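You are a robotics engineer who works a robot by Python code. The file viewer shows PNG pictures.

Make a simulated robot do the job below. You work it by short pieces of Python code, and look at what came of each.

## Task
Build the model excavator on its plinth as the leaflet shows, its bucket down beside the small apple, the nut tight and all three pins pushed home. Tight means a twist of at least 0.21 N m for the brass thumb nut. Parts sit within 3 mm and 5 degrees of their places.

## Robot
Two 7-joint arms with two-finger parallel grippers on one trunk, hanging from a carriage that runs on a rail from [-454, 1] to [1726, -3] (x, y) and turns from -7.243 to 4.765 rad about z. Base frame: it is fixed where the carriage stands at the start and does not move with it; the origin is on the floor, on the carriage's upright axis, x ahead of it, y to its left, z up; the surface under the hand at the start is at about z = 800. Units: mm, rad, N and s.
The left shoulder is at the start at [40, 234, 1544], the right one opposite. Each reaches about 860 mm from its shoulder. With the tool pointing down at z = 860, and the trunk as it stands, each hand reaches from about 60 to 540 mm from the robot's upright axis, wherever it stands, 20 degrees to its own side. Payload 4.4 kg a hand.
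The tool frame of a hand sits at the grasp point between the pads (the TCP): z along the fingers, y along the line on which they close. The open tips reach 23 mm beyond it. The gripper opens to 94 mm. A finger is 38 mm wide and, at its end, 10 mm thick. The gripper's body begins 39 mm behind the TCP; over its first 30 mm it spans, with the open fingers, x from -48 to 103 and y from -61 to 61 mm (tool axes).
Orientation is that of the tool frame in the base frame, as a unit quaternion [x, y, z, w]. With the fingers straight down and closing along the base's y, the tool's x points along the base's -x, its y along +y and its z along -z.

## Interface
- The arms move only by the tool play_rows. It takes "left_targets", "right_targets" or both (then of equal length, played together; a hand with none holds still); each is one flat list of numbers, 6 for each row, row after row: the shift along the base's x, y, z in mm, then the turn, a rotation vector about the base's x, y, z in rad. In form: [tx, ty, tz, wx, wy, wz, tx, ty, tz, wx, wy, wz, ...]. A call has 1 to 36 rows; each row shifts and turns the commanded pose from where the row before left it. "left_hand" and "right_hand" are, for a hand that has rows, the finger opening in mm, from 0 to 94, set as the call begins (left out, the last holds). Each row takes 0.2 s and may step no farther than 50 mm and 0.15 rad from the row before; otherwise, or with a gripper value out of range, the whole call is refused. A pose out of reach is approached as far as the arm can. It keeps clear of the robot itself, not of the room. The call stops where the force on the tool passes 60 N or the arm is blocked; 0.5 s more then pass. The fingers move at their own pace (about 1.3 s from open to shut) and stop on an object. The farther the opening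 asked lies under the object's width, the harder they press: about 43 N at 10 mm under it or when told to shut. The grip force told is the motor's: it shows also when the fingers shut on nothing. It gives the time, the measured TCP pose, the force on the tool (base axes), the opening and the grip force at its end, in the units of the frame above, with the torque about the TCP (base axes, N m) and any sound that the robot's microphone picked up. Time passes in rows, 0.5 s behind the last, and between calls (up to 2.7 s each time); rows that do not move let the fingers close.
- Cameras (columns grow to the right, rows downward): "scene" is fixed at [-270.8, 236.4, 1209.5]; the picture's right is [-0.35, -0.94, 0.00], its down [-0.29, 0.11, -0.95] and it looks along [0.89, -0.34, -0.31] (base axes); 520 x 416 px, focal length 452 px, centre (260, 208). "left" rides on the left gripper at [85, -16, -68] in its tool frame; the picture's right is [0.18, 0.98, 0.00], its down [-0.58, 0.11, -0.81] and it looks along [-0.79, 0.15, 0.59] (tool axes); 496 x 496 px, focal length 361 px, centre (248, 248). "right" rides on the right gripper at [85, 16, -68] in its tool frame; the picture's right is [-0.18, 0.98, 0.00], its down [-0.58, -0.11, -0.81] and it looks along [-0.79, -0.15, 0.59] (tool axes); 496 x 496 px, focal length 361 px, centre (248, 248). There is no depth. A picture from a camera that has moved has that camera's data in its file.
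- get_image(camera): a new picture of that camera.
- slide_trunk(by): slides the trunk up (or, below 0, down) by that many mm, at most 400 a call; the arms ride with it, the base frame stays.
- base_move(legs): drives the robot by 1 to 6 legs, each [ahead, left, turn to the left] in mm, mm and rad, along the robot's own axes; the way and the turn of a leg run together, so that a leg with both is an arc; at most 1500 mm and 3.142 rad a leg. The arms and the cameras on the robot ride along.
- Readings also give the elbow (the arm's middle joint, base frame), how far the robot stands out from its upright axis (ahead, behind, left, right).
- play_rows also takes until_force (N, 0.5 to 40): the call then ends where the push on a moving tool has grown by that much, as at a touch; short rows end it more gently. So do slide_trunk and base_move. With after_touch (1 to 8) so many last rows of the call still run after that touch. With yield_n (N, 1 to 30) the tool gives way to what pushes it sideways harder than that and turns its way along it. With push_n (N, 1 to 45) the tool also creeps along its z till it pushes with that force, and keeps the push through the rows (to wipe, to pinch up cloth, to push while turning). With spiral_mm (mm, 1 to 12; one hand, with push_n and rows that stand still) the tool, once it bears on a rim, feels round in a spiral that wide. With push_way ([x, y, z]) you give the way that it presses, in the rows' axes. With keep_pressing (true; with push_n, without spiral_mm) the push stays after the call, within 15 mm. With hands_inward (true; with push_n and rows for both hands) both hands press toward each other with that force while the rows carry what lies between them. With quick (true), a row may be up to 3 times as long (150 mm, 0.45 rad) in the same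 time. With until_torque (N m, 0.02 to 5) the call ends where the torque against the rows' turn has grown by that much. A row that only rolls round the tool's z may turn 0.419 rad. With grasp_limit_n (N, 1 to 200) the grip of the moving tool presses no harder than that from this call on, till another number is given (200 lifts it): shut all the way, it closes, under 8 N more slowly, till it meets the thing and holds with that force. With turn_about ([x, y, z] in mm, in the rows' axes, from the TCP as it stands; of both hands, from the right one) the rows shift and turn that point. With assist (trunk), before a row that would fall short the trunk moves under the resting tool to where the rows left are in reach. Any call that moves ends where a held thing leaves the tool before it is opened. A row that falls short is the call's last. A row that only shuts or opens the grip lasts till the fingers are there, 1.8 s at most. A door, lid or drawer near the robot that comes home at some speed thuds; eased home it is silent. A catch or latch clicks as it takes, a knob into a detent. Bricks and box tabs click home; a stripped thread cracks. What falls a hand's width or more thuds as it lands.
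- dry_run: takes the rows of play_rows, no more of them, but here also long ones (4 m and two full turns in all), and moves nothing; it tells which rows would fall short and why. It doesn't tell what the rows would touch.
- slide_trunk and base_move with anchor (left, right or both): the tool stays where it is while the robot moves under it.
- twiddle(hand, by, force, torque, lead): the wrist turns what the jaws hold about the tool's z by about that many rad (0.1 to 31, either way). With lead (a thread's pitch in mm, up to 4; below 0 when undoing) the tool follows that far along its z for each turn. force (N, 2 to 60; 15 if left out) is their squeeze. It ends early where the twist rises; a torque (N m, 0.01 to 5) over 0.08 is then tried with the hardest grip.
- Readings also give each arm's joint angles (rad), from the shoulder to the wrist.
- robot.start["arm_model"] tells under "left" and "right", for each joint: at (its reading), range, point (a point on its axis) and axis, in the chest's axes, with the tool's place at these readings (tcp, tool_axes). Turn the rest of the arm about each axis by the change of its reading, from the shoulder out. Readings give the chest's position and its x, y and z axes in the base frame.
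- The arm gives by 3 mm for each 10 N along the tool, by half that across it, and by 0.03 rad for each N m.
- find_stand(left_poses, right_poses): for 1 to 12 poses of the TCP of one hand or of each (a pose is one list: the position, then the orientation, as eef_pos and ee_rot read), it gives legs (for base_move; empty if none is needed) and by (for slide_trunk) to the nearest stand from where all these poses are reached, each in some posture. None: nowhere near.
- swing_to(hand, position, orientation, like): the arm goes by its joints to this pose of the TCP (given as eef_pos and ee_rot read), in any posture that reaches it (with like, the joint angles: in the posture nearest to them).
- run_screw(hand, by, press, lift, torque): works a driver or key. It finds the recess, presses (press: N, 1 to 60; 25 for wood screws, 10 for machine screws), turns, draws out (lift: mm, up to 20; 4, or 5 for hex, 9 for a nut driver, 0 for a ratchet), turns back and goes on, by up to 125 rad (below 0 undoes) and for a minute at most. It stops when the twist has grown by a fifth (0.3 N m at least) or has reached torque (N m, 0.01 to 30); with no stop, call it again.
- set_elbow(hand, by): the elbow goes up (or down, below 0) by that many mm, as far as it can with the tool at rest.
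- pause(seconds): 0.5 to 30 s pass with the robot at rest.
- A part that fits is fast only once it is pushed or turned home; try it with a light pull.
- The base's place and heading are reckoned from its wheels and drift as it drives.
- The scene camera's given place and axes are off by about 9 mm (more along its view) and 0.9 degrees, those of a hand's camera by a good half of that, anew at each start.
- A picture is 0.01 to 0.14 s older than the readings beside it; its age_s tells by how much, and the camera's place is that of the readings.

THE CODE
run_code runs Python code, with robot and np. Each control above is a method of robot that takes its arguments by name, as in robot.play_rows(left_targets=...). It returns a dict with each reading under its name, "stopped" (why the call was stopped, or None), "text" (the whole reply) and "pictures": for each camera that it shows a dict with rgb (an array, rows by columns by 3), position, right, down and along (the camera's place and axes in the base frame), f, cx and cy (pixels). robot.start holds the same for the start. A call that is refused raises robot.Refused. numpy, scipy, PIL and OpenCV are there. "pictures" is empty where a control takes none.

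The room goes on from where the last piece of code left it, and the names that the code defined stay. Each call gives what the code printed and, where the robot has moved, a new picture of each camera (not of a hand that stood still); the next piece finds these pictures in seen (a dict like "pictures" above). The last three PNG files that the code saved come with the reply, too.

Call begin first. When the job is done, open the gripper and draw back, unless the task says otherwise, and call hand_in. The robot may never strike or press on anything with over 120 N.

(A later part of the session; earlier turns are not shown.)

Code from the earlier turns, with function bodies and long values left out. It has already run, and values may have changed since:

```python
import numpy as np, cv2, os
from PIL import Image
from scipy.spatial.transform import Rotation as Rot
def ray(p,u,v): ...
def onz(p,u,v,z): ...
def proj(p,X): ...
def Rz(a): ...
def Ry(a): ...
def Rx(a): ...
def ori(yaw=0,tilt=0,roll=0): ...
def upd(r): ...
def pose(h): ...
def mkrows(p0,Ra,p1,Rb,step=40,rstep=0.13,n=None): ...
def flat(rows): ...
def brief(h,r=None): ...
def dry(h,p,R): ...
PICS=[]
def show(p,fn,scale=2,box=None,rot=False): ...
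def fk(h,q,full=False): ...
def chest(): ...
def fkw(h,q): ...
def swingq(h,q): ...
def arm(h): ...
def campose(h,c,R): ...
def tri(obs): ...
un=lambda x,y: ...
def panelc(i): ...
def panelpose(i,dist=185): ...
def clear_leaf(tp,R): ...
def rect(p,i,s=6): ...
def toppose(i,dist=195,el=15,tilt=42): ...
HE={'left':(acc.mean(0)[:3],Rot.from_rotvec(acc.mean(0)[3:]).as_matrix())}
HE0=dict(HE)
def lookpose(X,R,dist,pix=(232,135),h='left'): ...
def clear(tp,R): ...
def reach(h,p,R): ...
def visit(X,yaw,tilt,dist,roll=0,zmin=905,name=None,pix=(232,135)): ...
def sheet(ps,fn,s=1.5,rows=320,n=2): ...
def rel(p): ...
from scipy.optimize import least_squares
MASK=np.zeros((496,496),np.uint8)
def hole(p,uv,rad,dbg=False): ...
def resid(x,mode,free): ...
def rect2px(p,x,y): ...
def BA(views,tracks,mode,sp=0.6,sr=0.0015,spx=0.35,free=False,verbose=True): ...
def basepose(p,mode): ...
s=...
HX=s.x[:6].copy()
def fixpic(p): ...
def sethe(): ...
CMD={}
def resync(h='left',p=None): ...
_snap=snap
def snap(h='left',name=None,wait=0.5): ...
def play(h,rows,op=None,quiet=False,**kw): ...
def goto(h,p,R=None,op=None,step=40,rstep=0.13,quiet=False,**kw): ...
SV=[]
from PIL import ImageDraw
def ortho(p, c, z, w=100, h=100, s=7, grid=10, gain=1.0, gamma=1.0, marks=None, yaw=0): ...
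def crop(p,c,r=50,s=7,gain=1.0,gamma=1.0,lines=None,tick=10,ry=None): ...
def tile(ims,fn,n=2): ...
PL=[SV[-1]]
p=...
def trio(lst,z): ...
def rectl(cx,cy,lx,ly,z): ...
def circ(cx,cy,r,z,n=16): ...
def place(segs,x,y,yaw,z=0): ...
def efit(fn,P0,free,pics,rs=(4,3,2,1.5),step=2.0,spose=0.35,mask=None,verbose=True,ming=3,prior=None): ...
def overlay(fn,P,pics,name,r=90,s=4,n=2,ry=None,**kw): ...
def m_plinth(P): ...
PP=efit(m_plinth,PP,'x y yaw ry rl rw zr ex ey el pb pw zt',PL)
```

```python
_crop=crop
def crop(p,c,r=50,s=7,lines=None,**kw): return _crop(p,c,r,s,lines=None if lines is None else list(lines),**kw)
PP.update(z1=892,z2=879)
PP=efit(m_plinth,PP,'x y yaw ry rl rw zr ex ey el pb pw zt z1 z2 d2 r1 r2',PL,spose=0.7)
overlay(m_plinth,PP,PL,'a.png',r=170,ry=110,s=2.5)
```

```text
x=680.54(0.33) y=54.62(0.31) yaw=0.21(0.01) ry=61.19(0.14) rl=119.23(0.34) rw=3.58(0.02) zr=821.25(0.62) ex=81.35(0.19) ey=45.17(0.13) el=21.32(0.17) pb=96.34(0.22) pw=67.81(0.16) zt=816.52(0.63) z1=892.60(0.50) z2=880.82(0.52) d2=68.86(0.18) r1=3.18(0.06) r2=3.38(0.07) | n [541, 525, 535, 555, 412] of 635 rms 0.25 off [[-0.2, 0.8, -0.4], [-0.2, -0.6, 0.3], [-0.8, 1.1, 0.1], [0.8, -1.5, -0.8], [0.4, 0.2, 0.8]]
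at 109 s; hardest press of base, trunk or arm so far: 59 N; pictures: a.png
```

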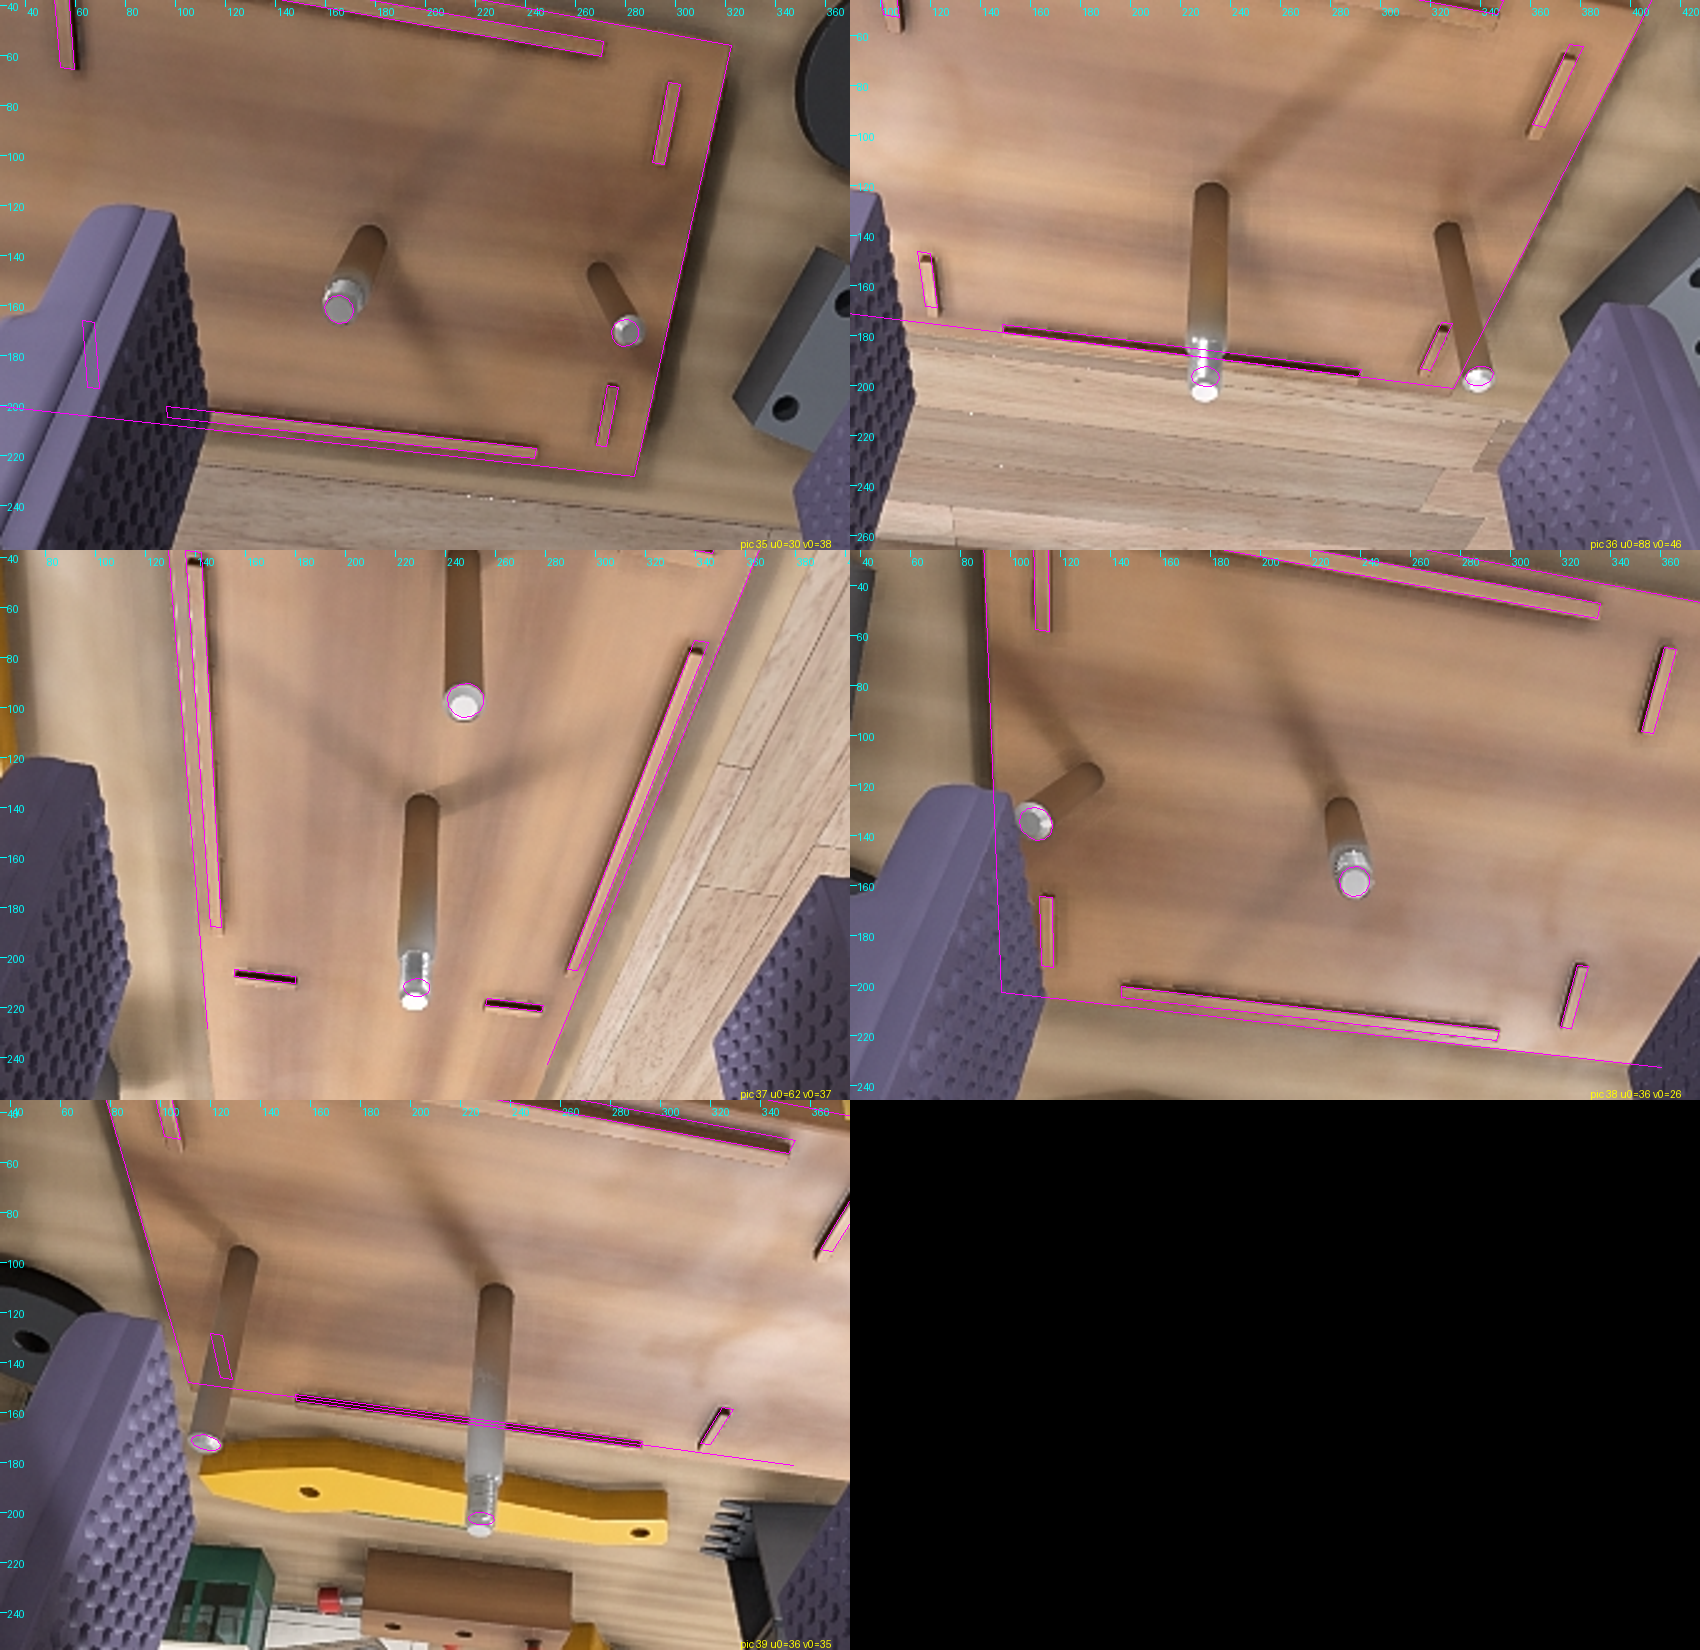

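```python
PP.update(z1=896,z2=882,zr=824,zt=820,r1=2.8,r2=2.3,rl=118,ex=80.5,ry=60.5,ey=44.7,pb=95,pw=67,d2=68.5)
PP=efit(m_plinth,PP,'x y yaw ry rl rw zr ex ey el pb pw zt z1 z2 d2 r1 r2',PL,spose=0.7,rs=(2,2,1.5,1.5))
overlay(m_plinth,PP,PL[:4],'a.png',r=170,ry=110,s=2.5)
```

```text
x=680.53(0.33) y=54.68(0.31) yaw=0.21(0.01) ry=60.13(0.14) rl=117.70(0.34) rw=3.60(0.02) zr=825.39(0.61) ex=79.92(0.18) ey=44.44(0.12) el=21.02(0.13) pb=94.44(0.22) pw=66.61(0.15) zt=821.05(0.62) z1=896.78(0.48) z2=883.07(0.51) d2=69.17(0.17) r1=2.98(0.04) r2=2.48(0.04) | n [536, 532, 555, 548, 510] of 629 rms 0.24 off [[-0.7, -0.3, 0.3], [0.1, 0.1, 0.4], [-0.1, 0.7, -0.3], [0.5, -0.7, -0.4], [0.1, 0.2, 0.0]]
at 109 s; hardest press of base, trunk or arm so far: 59 N; pictures: a.png
```

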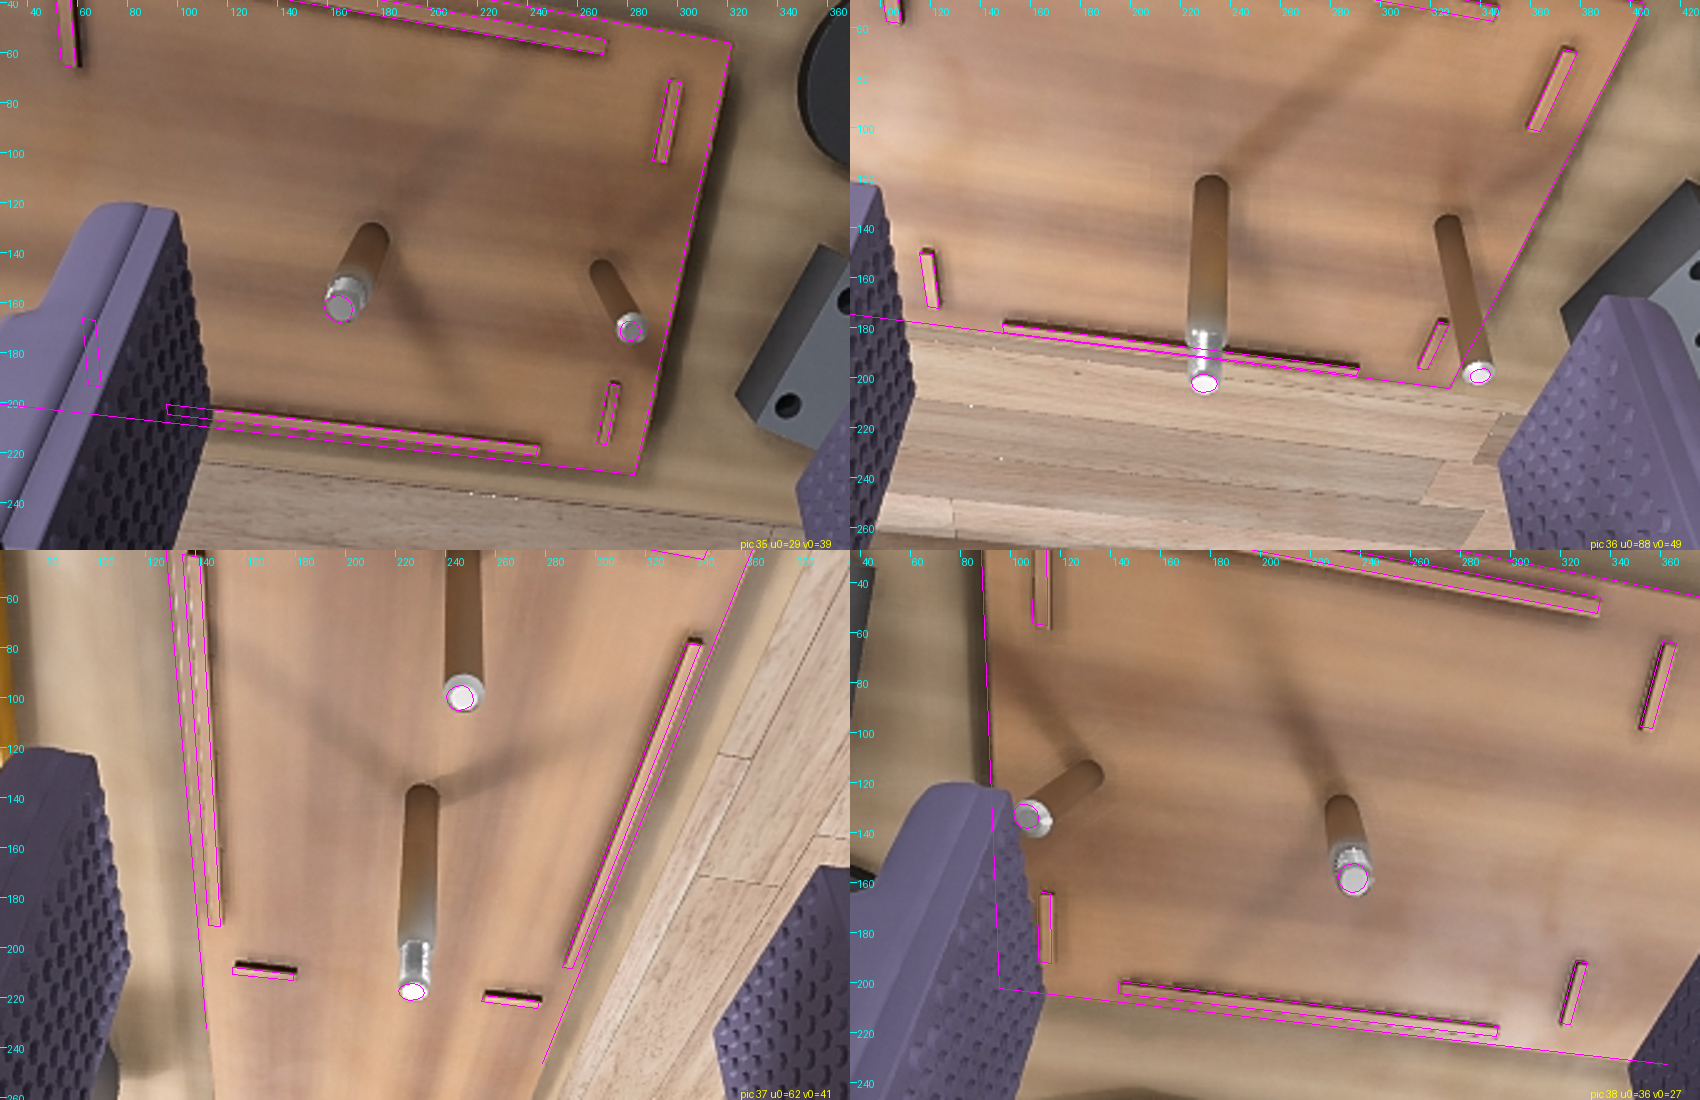

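```python
goto('left',[560,100,1000],ori(0,0),quiet=True)
TK=[]
for X,yaw,tilt,dist in [((330,70,820),0,0,260),((330,70,820),90,0,240),((330,70,820),90,-30,240)]:
    p=visit(X,yaw,tilt,dist,zmin=900)
    if p: TK.append(p); print(p['err'])
sheet(TK,'a.png',s=1.5,n=2)
tile([ortho(TK[-1],(325,70),835,210,130,7,gamma=0.6)],'b.png',1)
```

```text
pic 40 (330, 70, 820) 0 0 {'leaf': 269, 'wall': 463, 'z': 934} q [0.089, 0.518, -1.583, 2.293, 0.087, -1.777, 1.597]
[-1.148  0.326  0.138  3.555  1.596 -0.365]
pic 41 (330, 70, 820) 90 0 {'leaf': 209, 'wall': 370, 'z': 918} q [-0.248, 0.248, -1.042, 2.131, -0.087, -1.794, 2.606]
[-0.305 -1.156 -0.591 -2.506  6.489 -1.791]
pic 42 (330, 70, 820) 90 -30 {'leaf': 313, 'wall': 477, 'z': 921} q [-0.382, 0.63, -0.819, 2.288, 0.414, -1.141, 2.482]
[-1.606 -0.794  0.468 -1.847 -1.962 -3.569]
at 121 s; hardest press of base, trunk or arm so far: 59 N; pictures: scene, left, a.png, b.png
```

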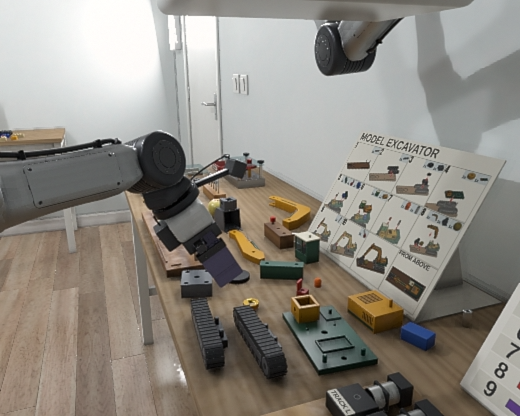

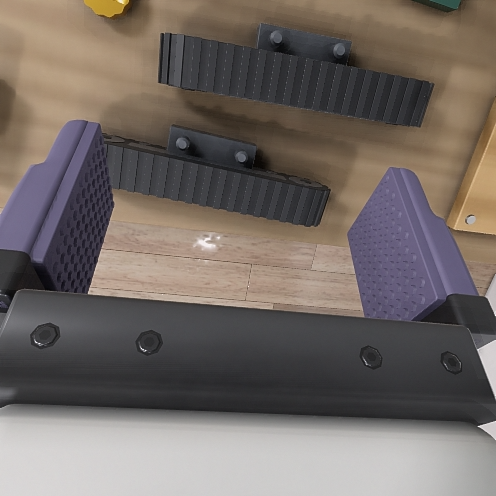

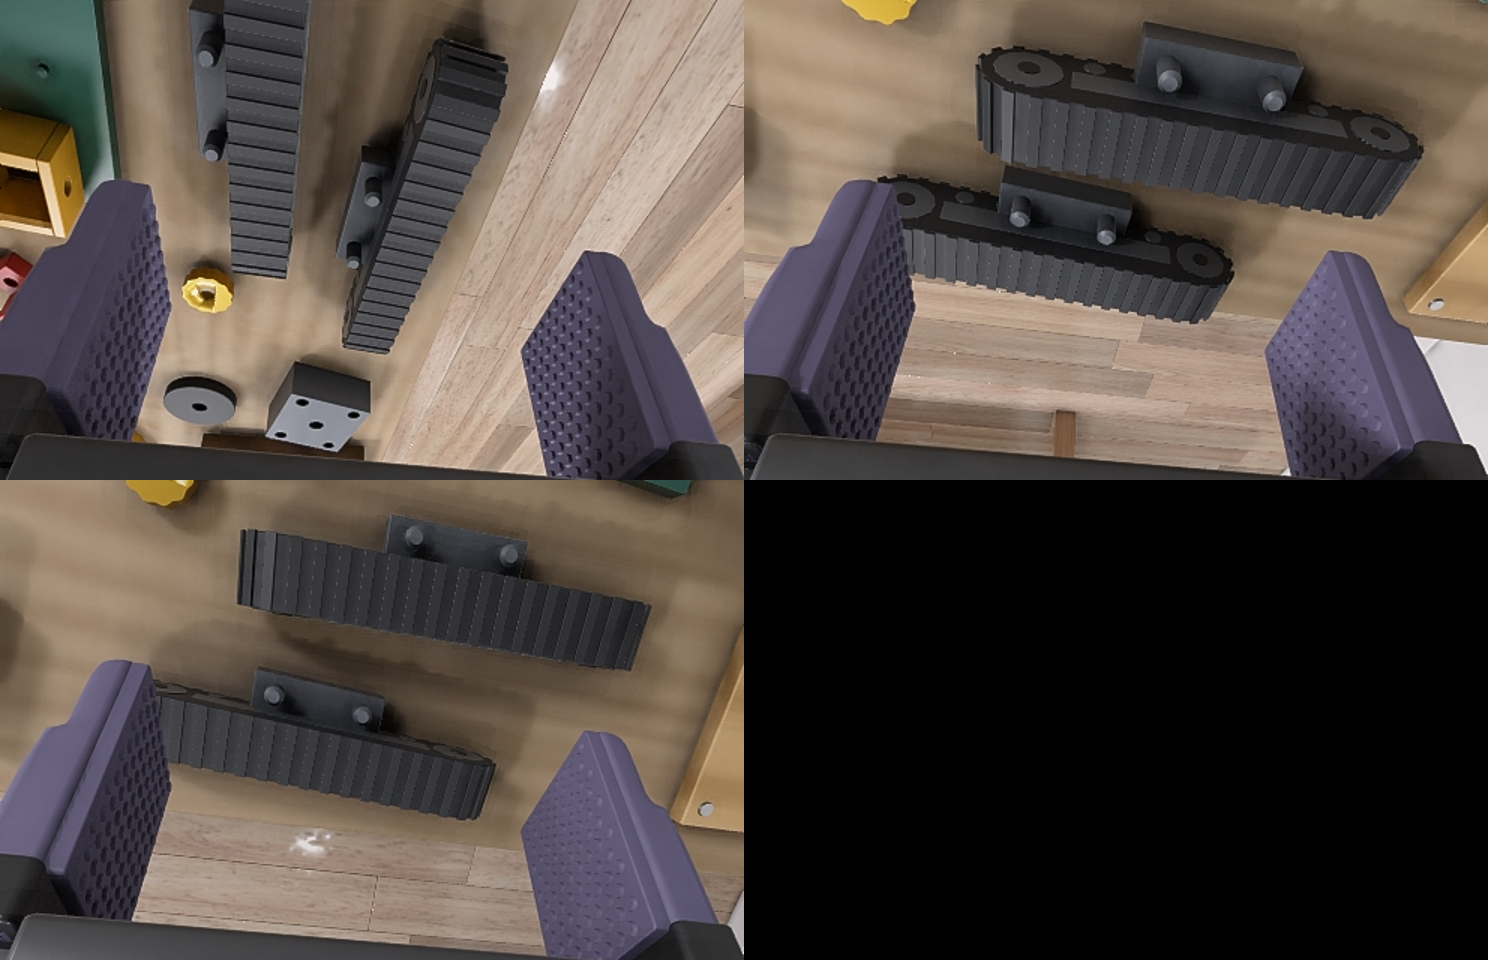

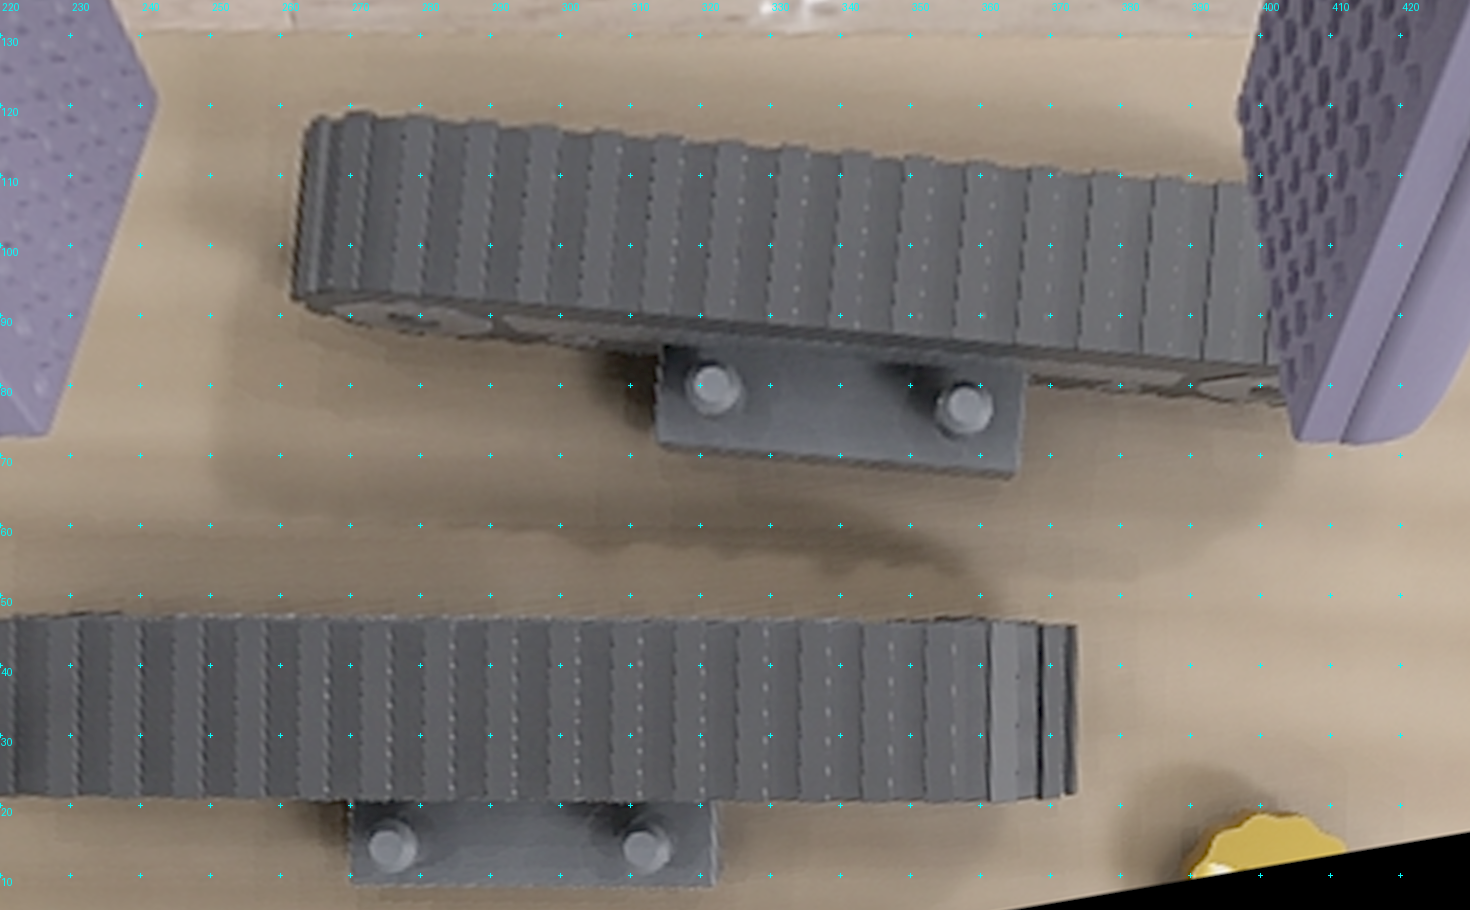

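```python
p40,p41,p42=TK
def o2(p,x,y,z): return (p,*proj(p,[x,y,z]))
for a,b,c in [((321.7,80),(1106-744,237),(374,199)),((357.8,76.7),(1020-744,217),(353,261)),((275.7,14),(1273-744,101),(207,58)),((311.5,14),(1168-744,81),(211,153))]:
    print(tri([o2(p42,*a,835),(p41,b[0]/1.5,b[1]/1.5),(p40,c[0]/1.5,c[1]/1.5)]))
print('lug',tri([o2(p42,270,8.5,835),(p41,(1301-744)/1.5,66/1.5)]),tri([o2(p42,322,8.5,835),(p41,(1143-744)/1.5,38/1.5)]))
print('top edge',tri([o2(p42,361.5,20.7,835),(p41,(1015-744)/1.5,94/1.5)]))
```

```text
(array([320.924,  81.385, 824.991]), [0.4, 0.5, 0.4])
(array([358.548,  77.793, 824.437]), [0.7, 0.9, 0.6])
(array([273.175,  12.357, 825.589]), [0.9, 0.7, 0.5])
(array([310.653,  12.07 , 825.428]), [1.6, 1.0, 0.8])
lug (array([262.668,   4.736, 811.434]), [0.7, 0.8]) (array([320.327,   4.96 , 813.107]), [0.8, 0.9])
top edge (array([361.321,  20.626, 834.278]), [0.5, 0.5])
at 121 s; hardest press of base, trunk or arm so far: 59 N; pictures: none, as the robot has not moved
```

```python
def seg(a,b): return [np.array([a,b],float)]
def m_track(P):
    s=[]
    for sx in(-1,1):
        s+=circ(sx*P['px'],-P['py'],P['pr'],P['zp'],10)
        s+=seg((sx*P['ll'],-P['ly'],P['zl']),(sx*P['ll'],-P['ly']+6,P['zl']))
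    s+=seg((-P['ll'],-P['ly'],P['zl']),(P['ll'],-P['ly'],P['zl']))
    for sy in(-1,1): s+=seg((-58,sy*P['hw'],P['zt']),(58,sy*P['hw'],P['zt']))
    return place(s,P['x'],P['y'],P['yaw'],P.get('dz',0))
T0=dict(px=18.8,py=21,pr=2.4,zp=825.2,ll=28.8,ly=28.5,zl=812,hw=12.8,zt=834.3)
TKP=TK+[SV[0],SV[1]]
TA=efit(m_track,dict(T0,x=341.7,y=100.4,yaw=-5.5),'x y yaw px py pr zp ll ly zl hw zt',TKP[:4],spose=0.6,rs=(3,2,1.5))
TB=efit(m_track,dict(T0,x=292,y=33.3,yaw=-0.4),'x y yaw px py pr zp ll ly zl hw zt',TKP,spose=0.6,rs=(3,2,1.5))
overlay(m_track,TA,TKP[:4],'a.png',r=100,ry=70,s=4,gamma=0.6)
overlay(m_track,TB,TKP[:4],'b.png',r=100,ry=70,s=4,gamma=0.6)
```

```text
x=341.50(0.33) y=100.58(0.43) yaw=-4.68(0.03) px=18.91(0.10) py=21.57(0.14) pr=3.65(0.05) zp=825.84(0.80) ll=28.84(0.13) ly=28.66(0.13) zl=813.67(0.84) hw=12.72(0.05) zt=834.96(0.79) | n [166, 167, 163, 166] of 167 rms 0.32 off [[0.1, -0.1, 0.4], [-0.2, -0.4, 0.0], [0.1, 0.1, -0.6], [0.0, 0.3, 0.1]]
x=292.27(0.28) y=33.19(0.30) yaw=-0.22(0.03) px=18.91(0.07) py=21.09(0.09) pr=3.51(0.04) zp=825.88(0.69) ll=29.24(0.12) ly=28.57(0.09) zl=813.66(0.72) hw=12.93(0.04) zt=835.72(0.66) | n [139, 146, 164, 167, 165] of 168 rms 0.32 off [[0.7, 0.2, 0.6], [-0.1, -0.2, -0.2], [0.1, 0.4, -0.3], [-0.1, 0.1, 0.2], [-0.6, -0.6, -0.3]]
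at 121 s; hardest press of base, trunk or arm so far: 59 N; pictures: a.png, b.png
```

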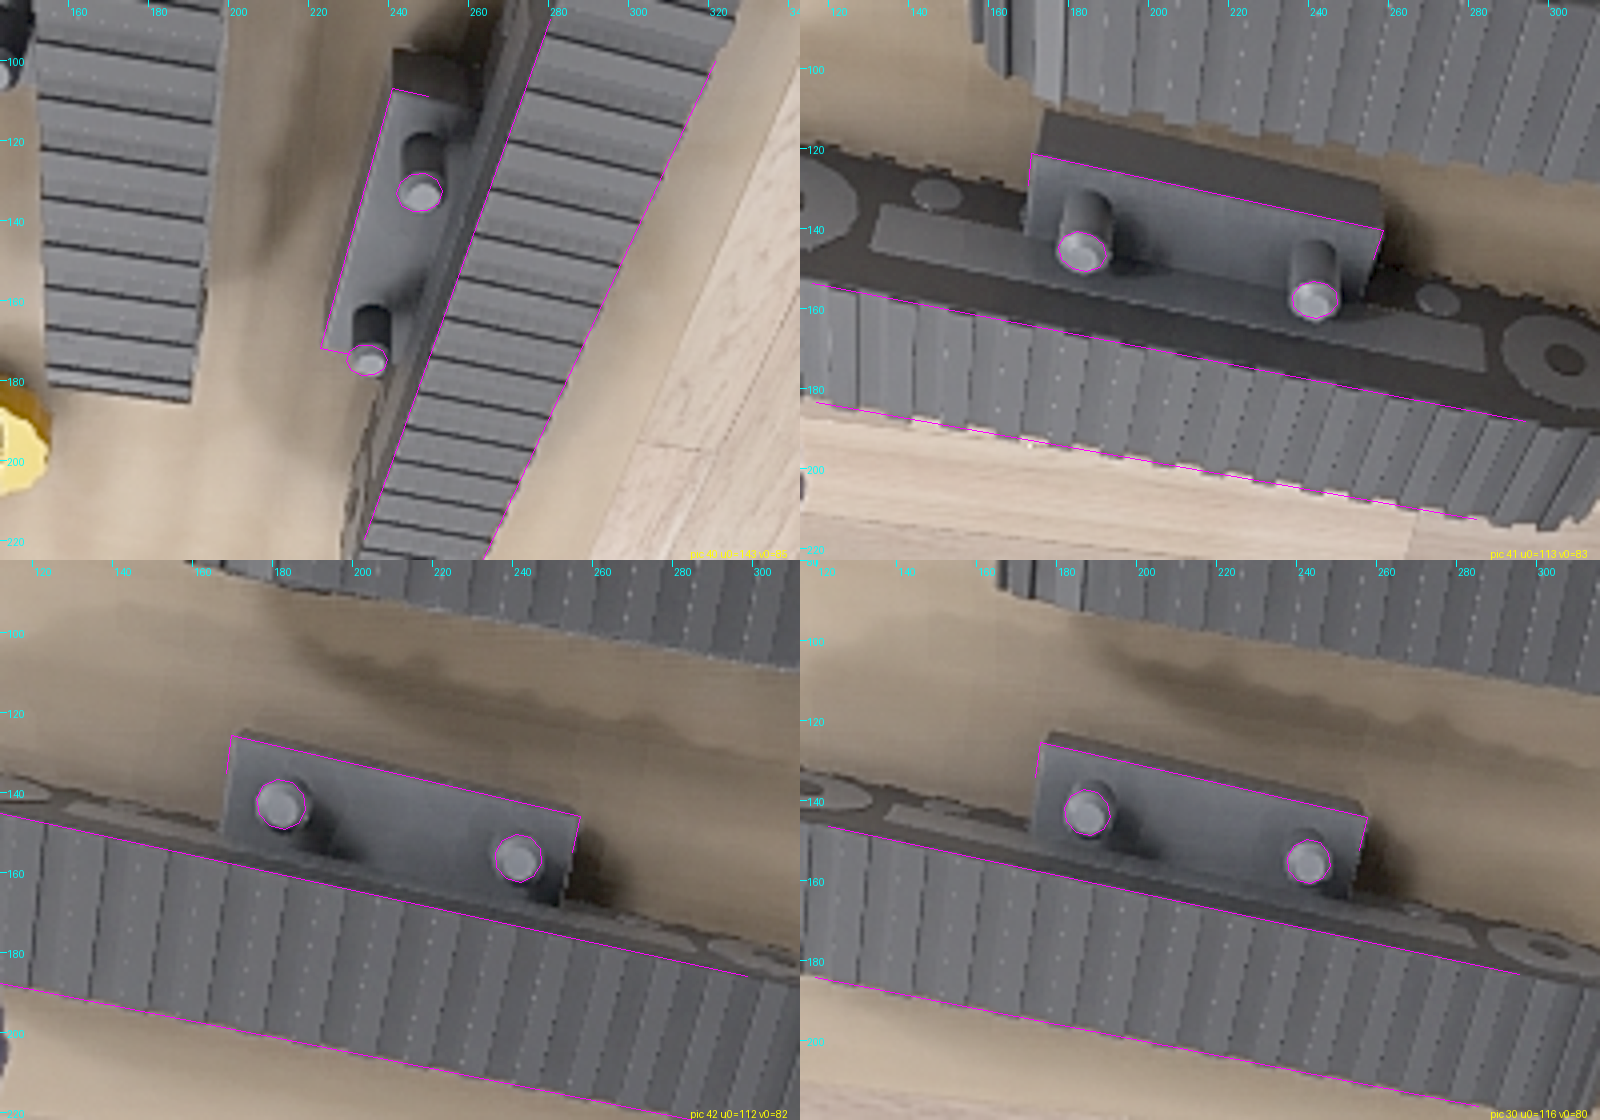

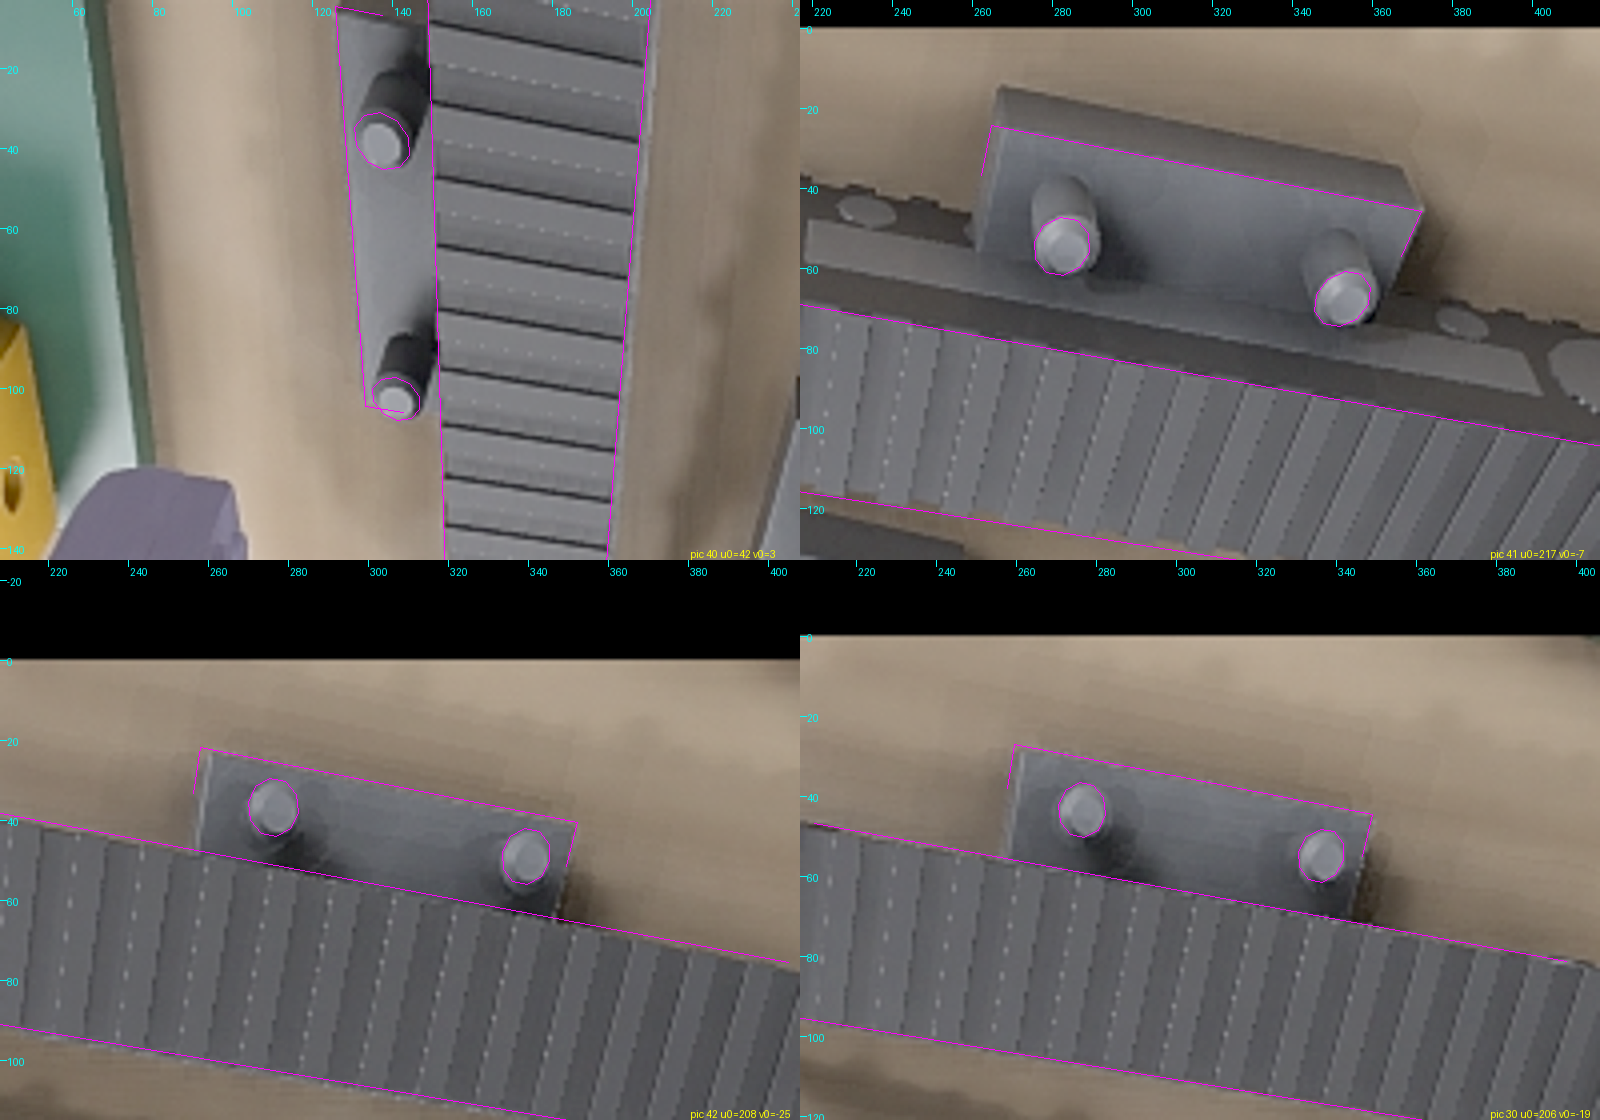

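```python
Z6=[0]*6
goto('left',[440,10,930],ori(0,0),quiet=True)
FP=[]
for w in (94,50,20,0):
    play('left',[Z6],op=w); FP.append(snap())
def toolcam(p):
    q=dict(p); t,Rc=HE['left']; q['position']=t; q['right'],q['down'],q['along']=Rc.T; return q
def planeview(p,o,a,b,w,h,s=7,gain=1,gamma=1,grid=10,lines=None):
    # o + i*a (right) + j*b (up); labels in i,j
    o,a,b=[np.array(v,float) for v in(o,a,b)]
    xs=(np.arange(int(w*s))+0.5)/s-w/2; ys=h/2-(np.arange(int(h*s))+0.5)/s
    uv=proj(p,o+xs[None,:,None]*a+ys[:,None,None]*b).astype(np.float32)
    I=cv2.remap(p['rgb'],uv[...,0]-0.5,uv[...,1]-0.5,cv2.INTER_CUBIC)
    im=Image.fromarray((np.clip((I/255.)**gamma*gain,0,1)*255).astype(np.uint8)); d=ImageDraw.Draw(im)
    gx=np.arange(np.ceil(-w/2/grid)*grid,w/2,grid); gy=np.arange(np.ceil(-h/2/grid)*grid,h/2,grid)
    for x in gx:
        d.text(((x+w/2)*s+2,1),'%d'%x,fill=(0,255,255))
        for y in gy:
            u,v=(x+w/2)*s,(h/2-y)*s; d.line([(u-2,v),(u+2,v)],fill=(0,255,255)); d.line([(u,v-2),(u,v+2)],fill=(0,255,255))
    for y in gy: d.text((1,(h/2-y)*s+1),'%d'%y,fill=(0,255,255))
    return np.array(im)
sheet(FP,'a.png',s=1.7,rows=340)
tile([planeview(toolcam(FP[1]),(19,0,0),(0,1,0),(0,0,1),130,90,7,gamma=0.7),planeview(toolcam(FP[0]),(0,-47.15,0),(1,0,0),(0,0,1),70,90,7,gamma=0.7),planeview(toolcam(FP[3]),(19,0,0),(0,1,0),(0,0,1),130,90,7,gamma=0.7),planeview(toolcam(FP[0]),(0,47.15,0),(1,0,0),(0,0,1),70,90,7,gamma=0.7)],'b.png')
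```

```text
left p [440.    8.9 930.4] yaw -0.0 z [-0.002  0.004 -1.   ] F [0.3, -0.1, 0.5] T [0.01, 0.01, 0.0] w 94.3 gf 0.0 | stop: None 
left p [439.9   9.  930.3] yaw -0.0 z [-0.004  0.004 -1.   ] F [0.3, -0.5, 0.3] T [0.04, 0.0, 0.0] w 49.7 gf 0.0 | stop: None 
left p [439.9   9.  930.4] yaw -0.0 z [-0.004  0.004 -1.   ] F [0.3, 0.0, 0.0] T [0.02, -0.01, -0.03] w 19.8 gf 0.1 | stop: None 
left p [439.9   9.  930.4] yaw -0.0 z [-0.004  0.004 -1.   ] F [-0.3, -0.3, 0.4] T [-0.02, 0.02, 0.01] w 0.1 gf 33.0 | stop: None
at 129 s; hardest press of base, trunk or arm so far: 59 N; pictures: scene, left, a.png, b.png
```

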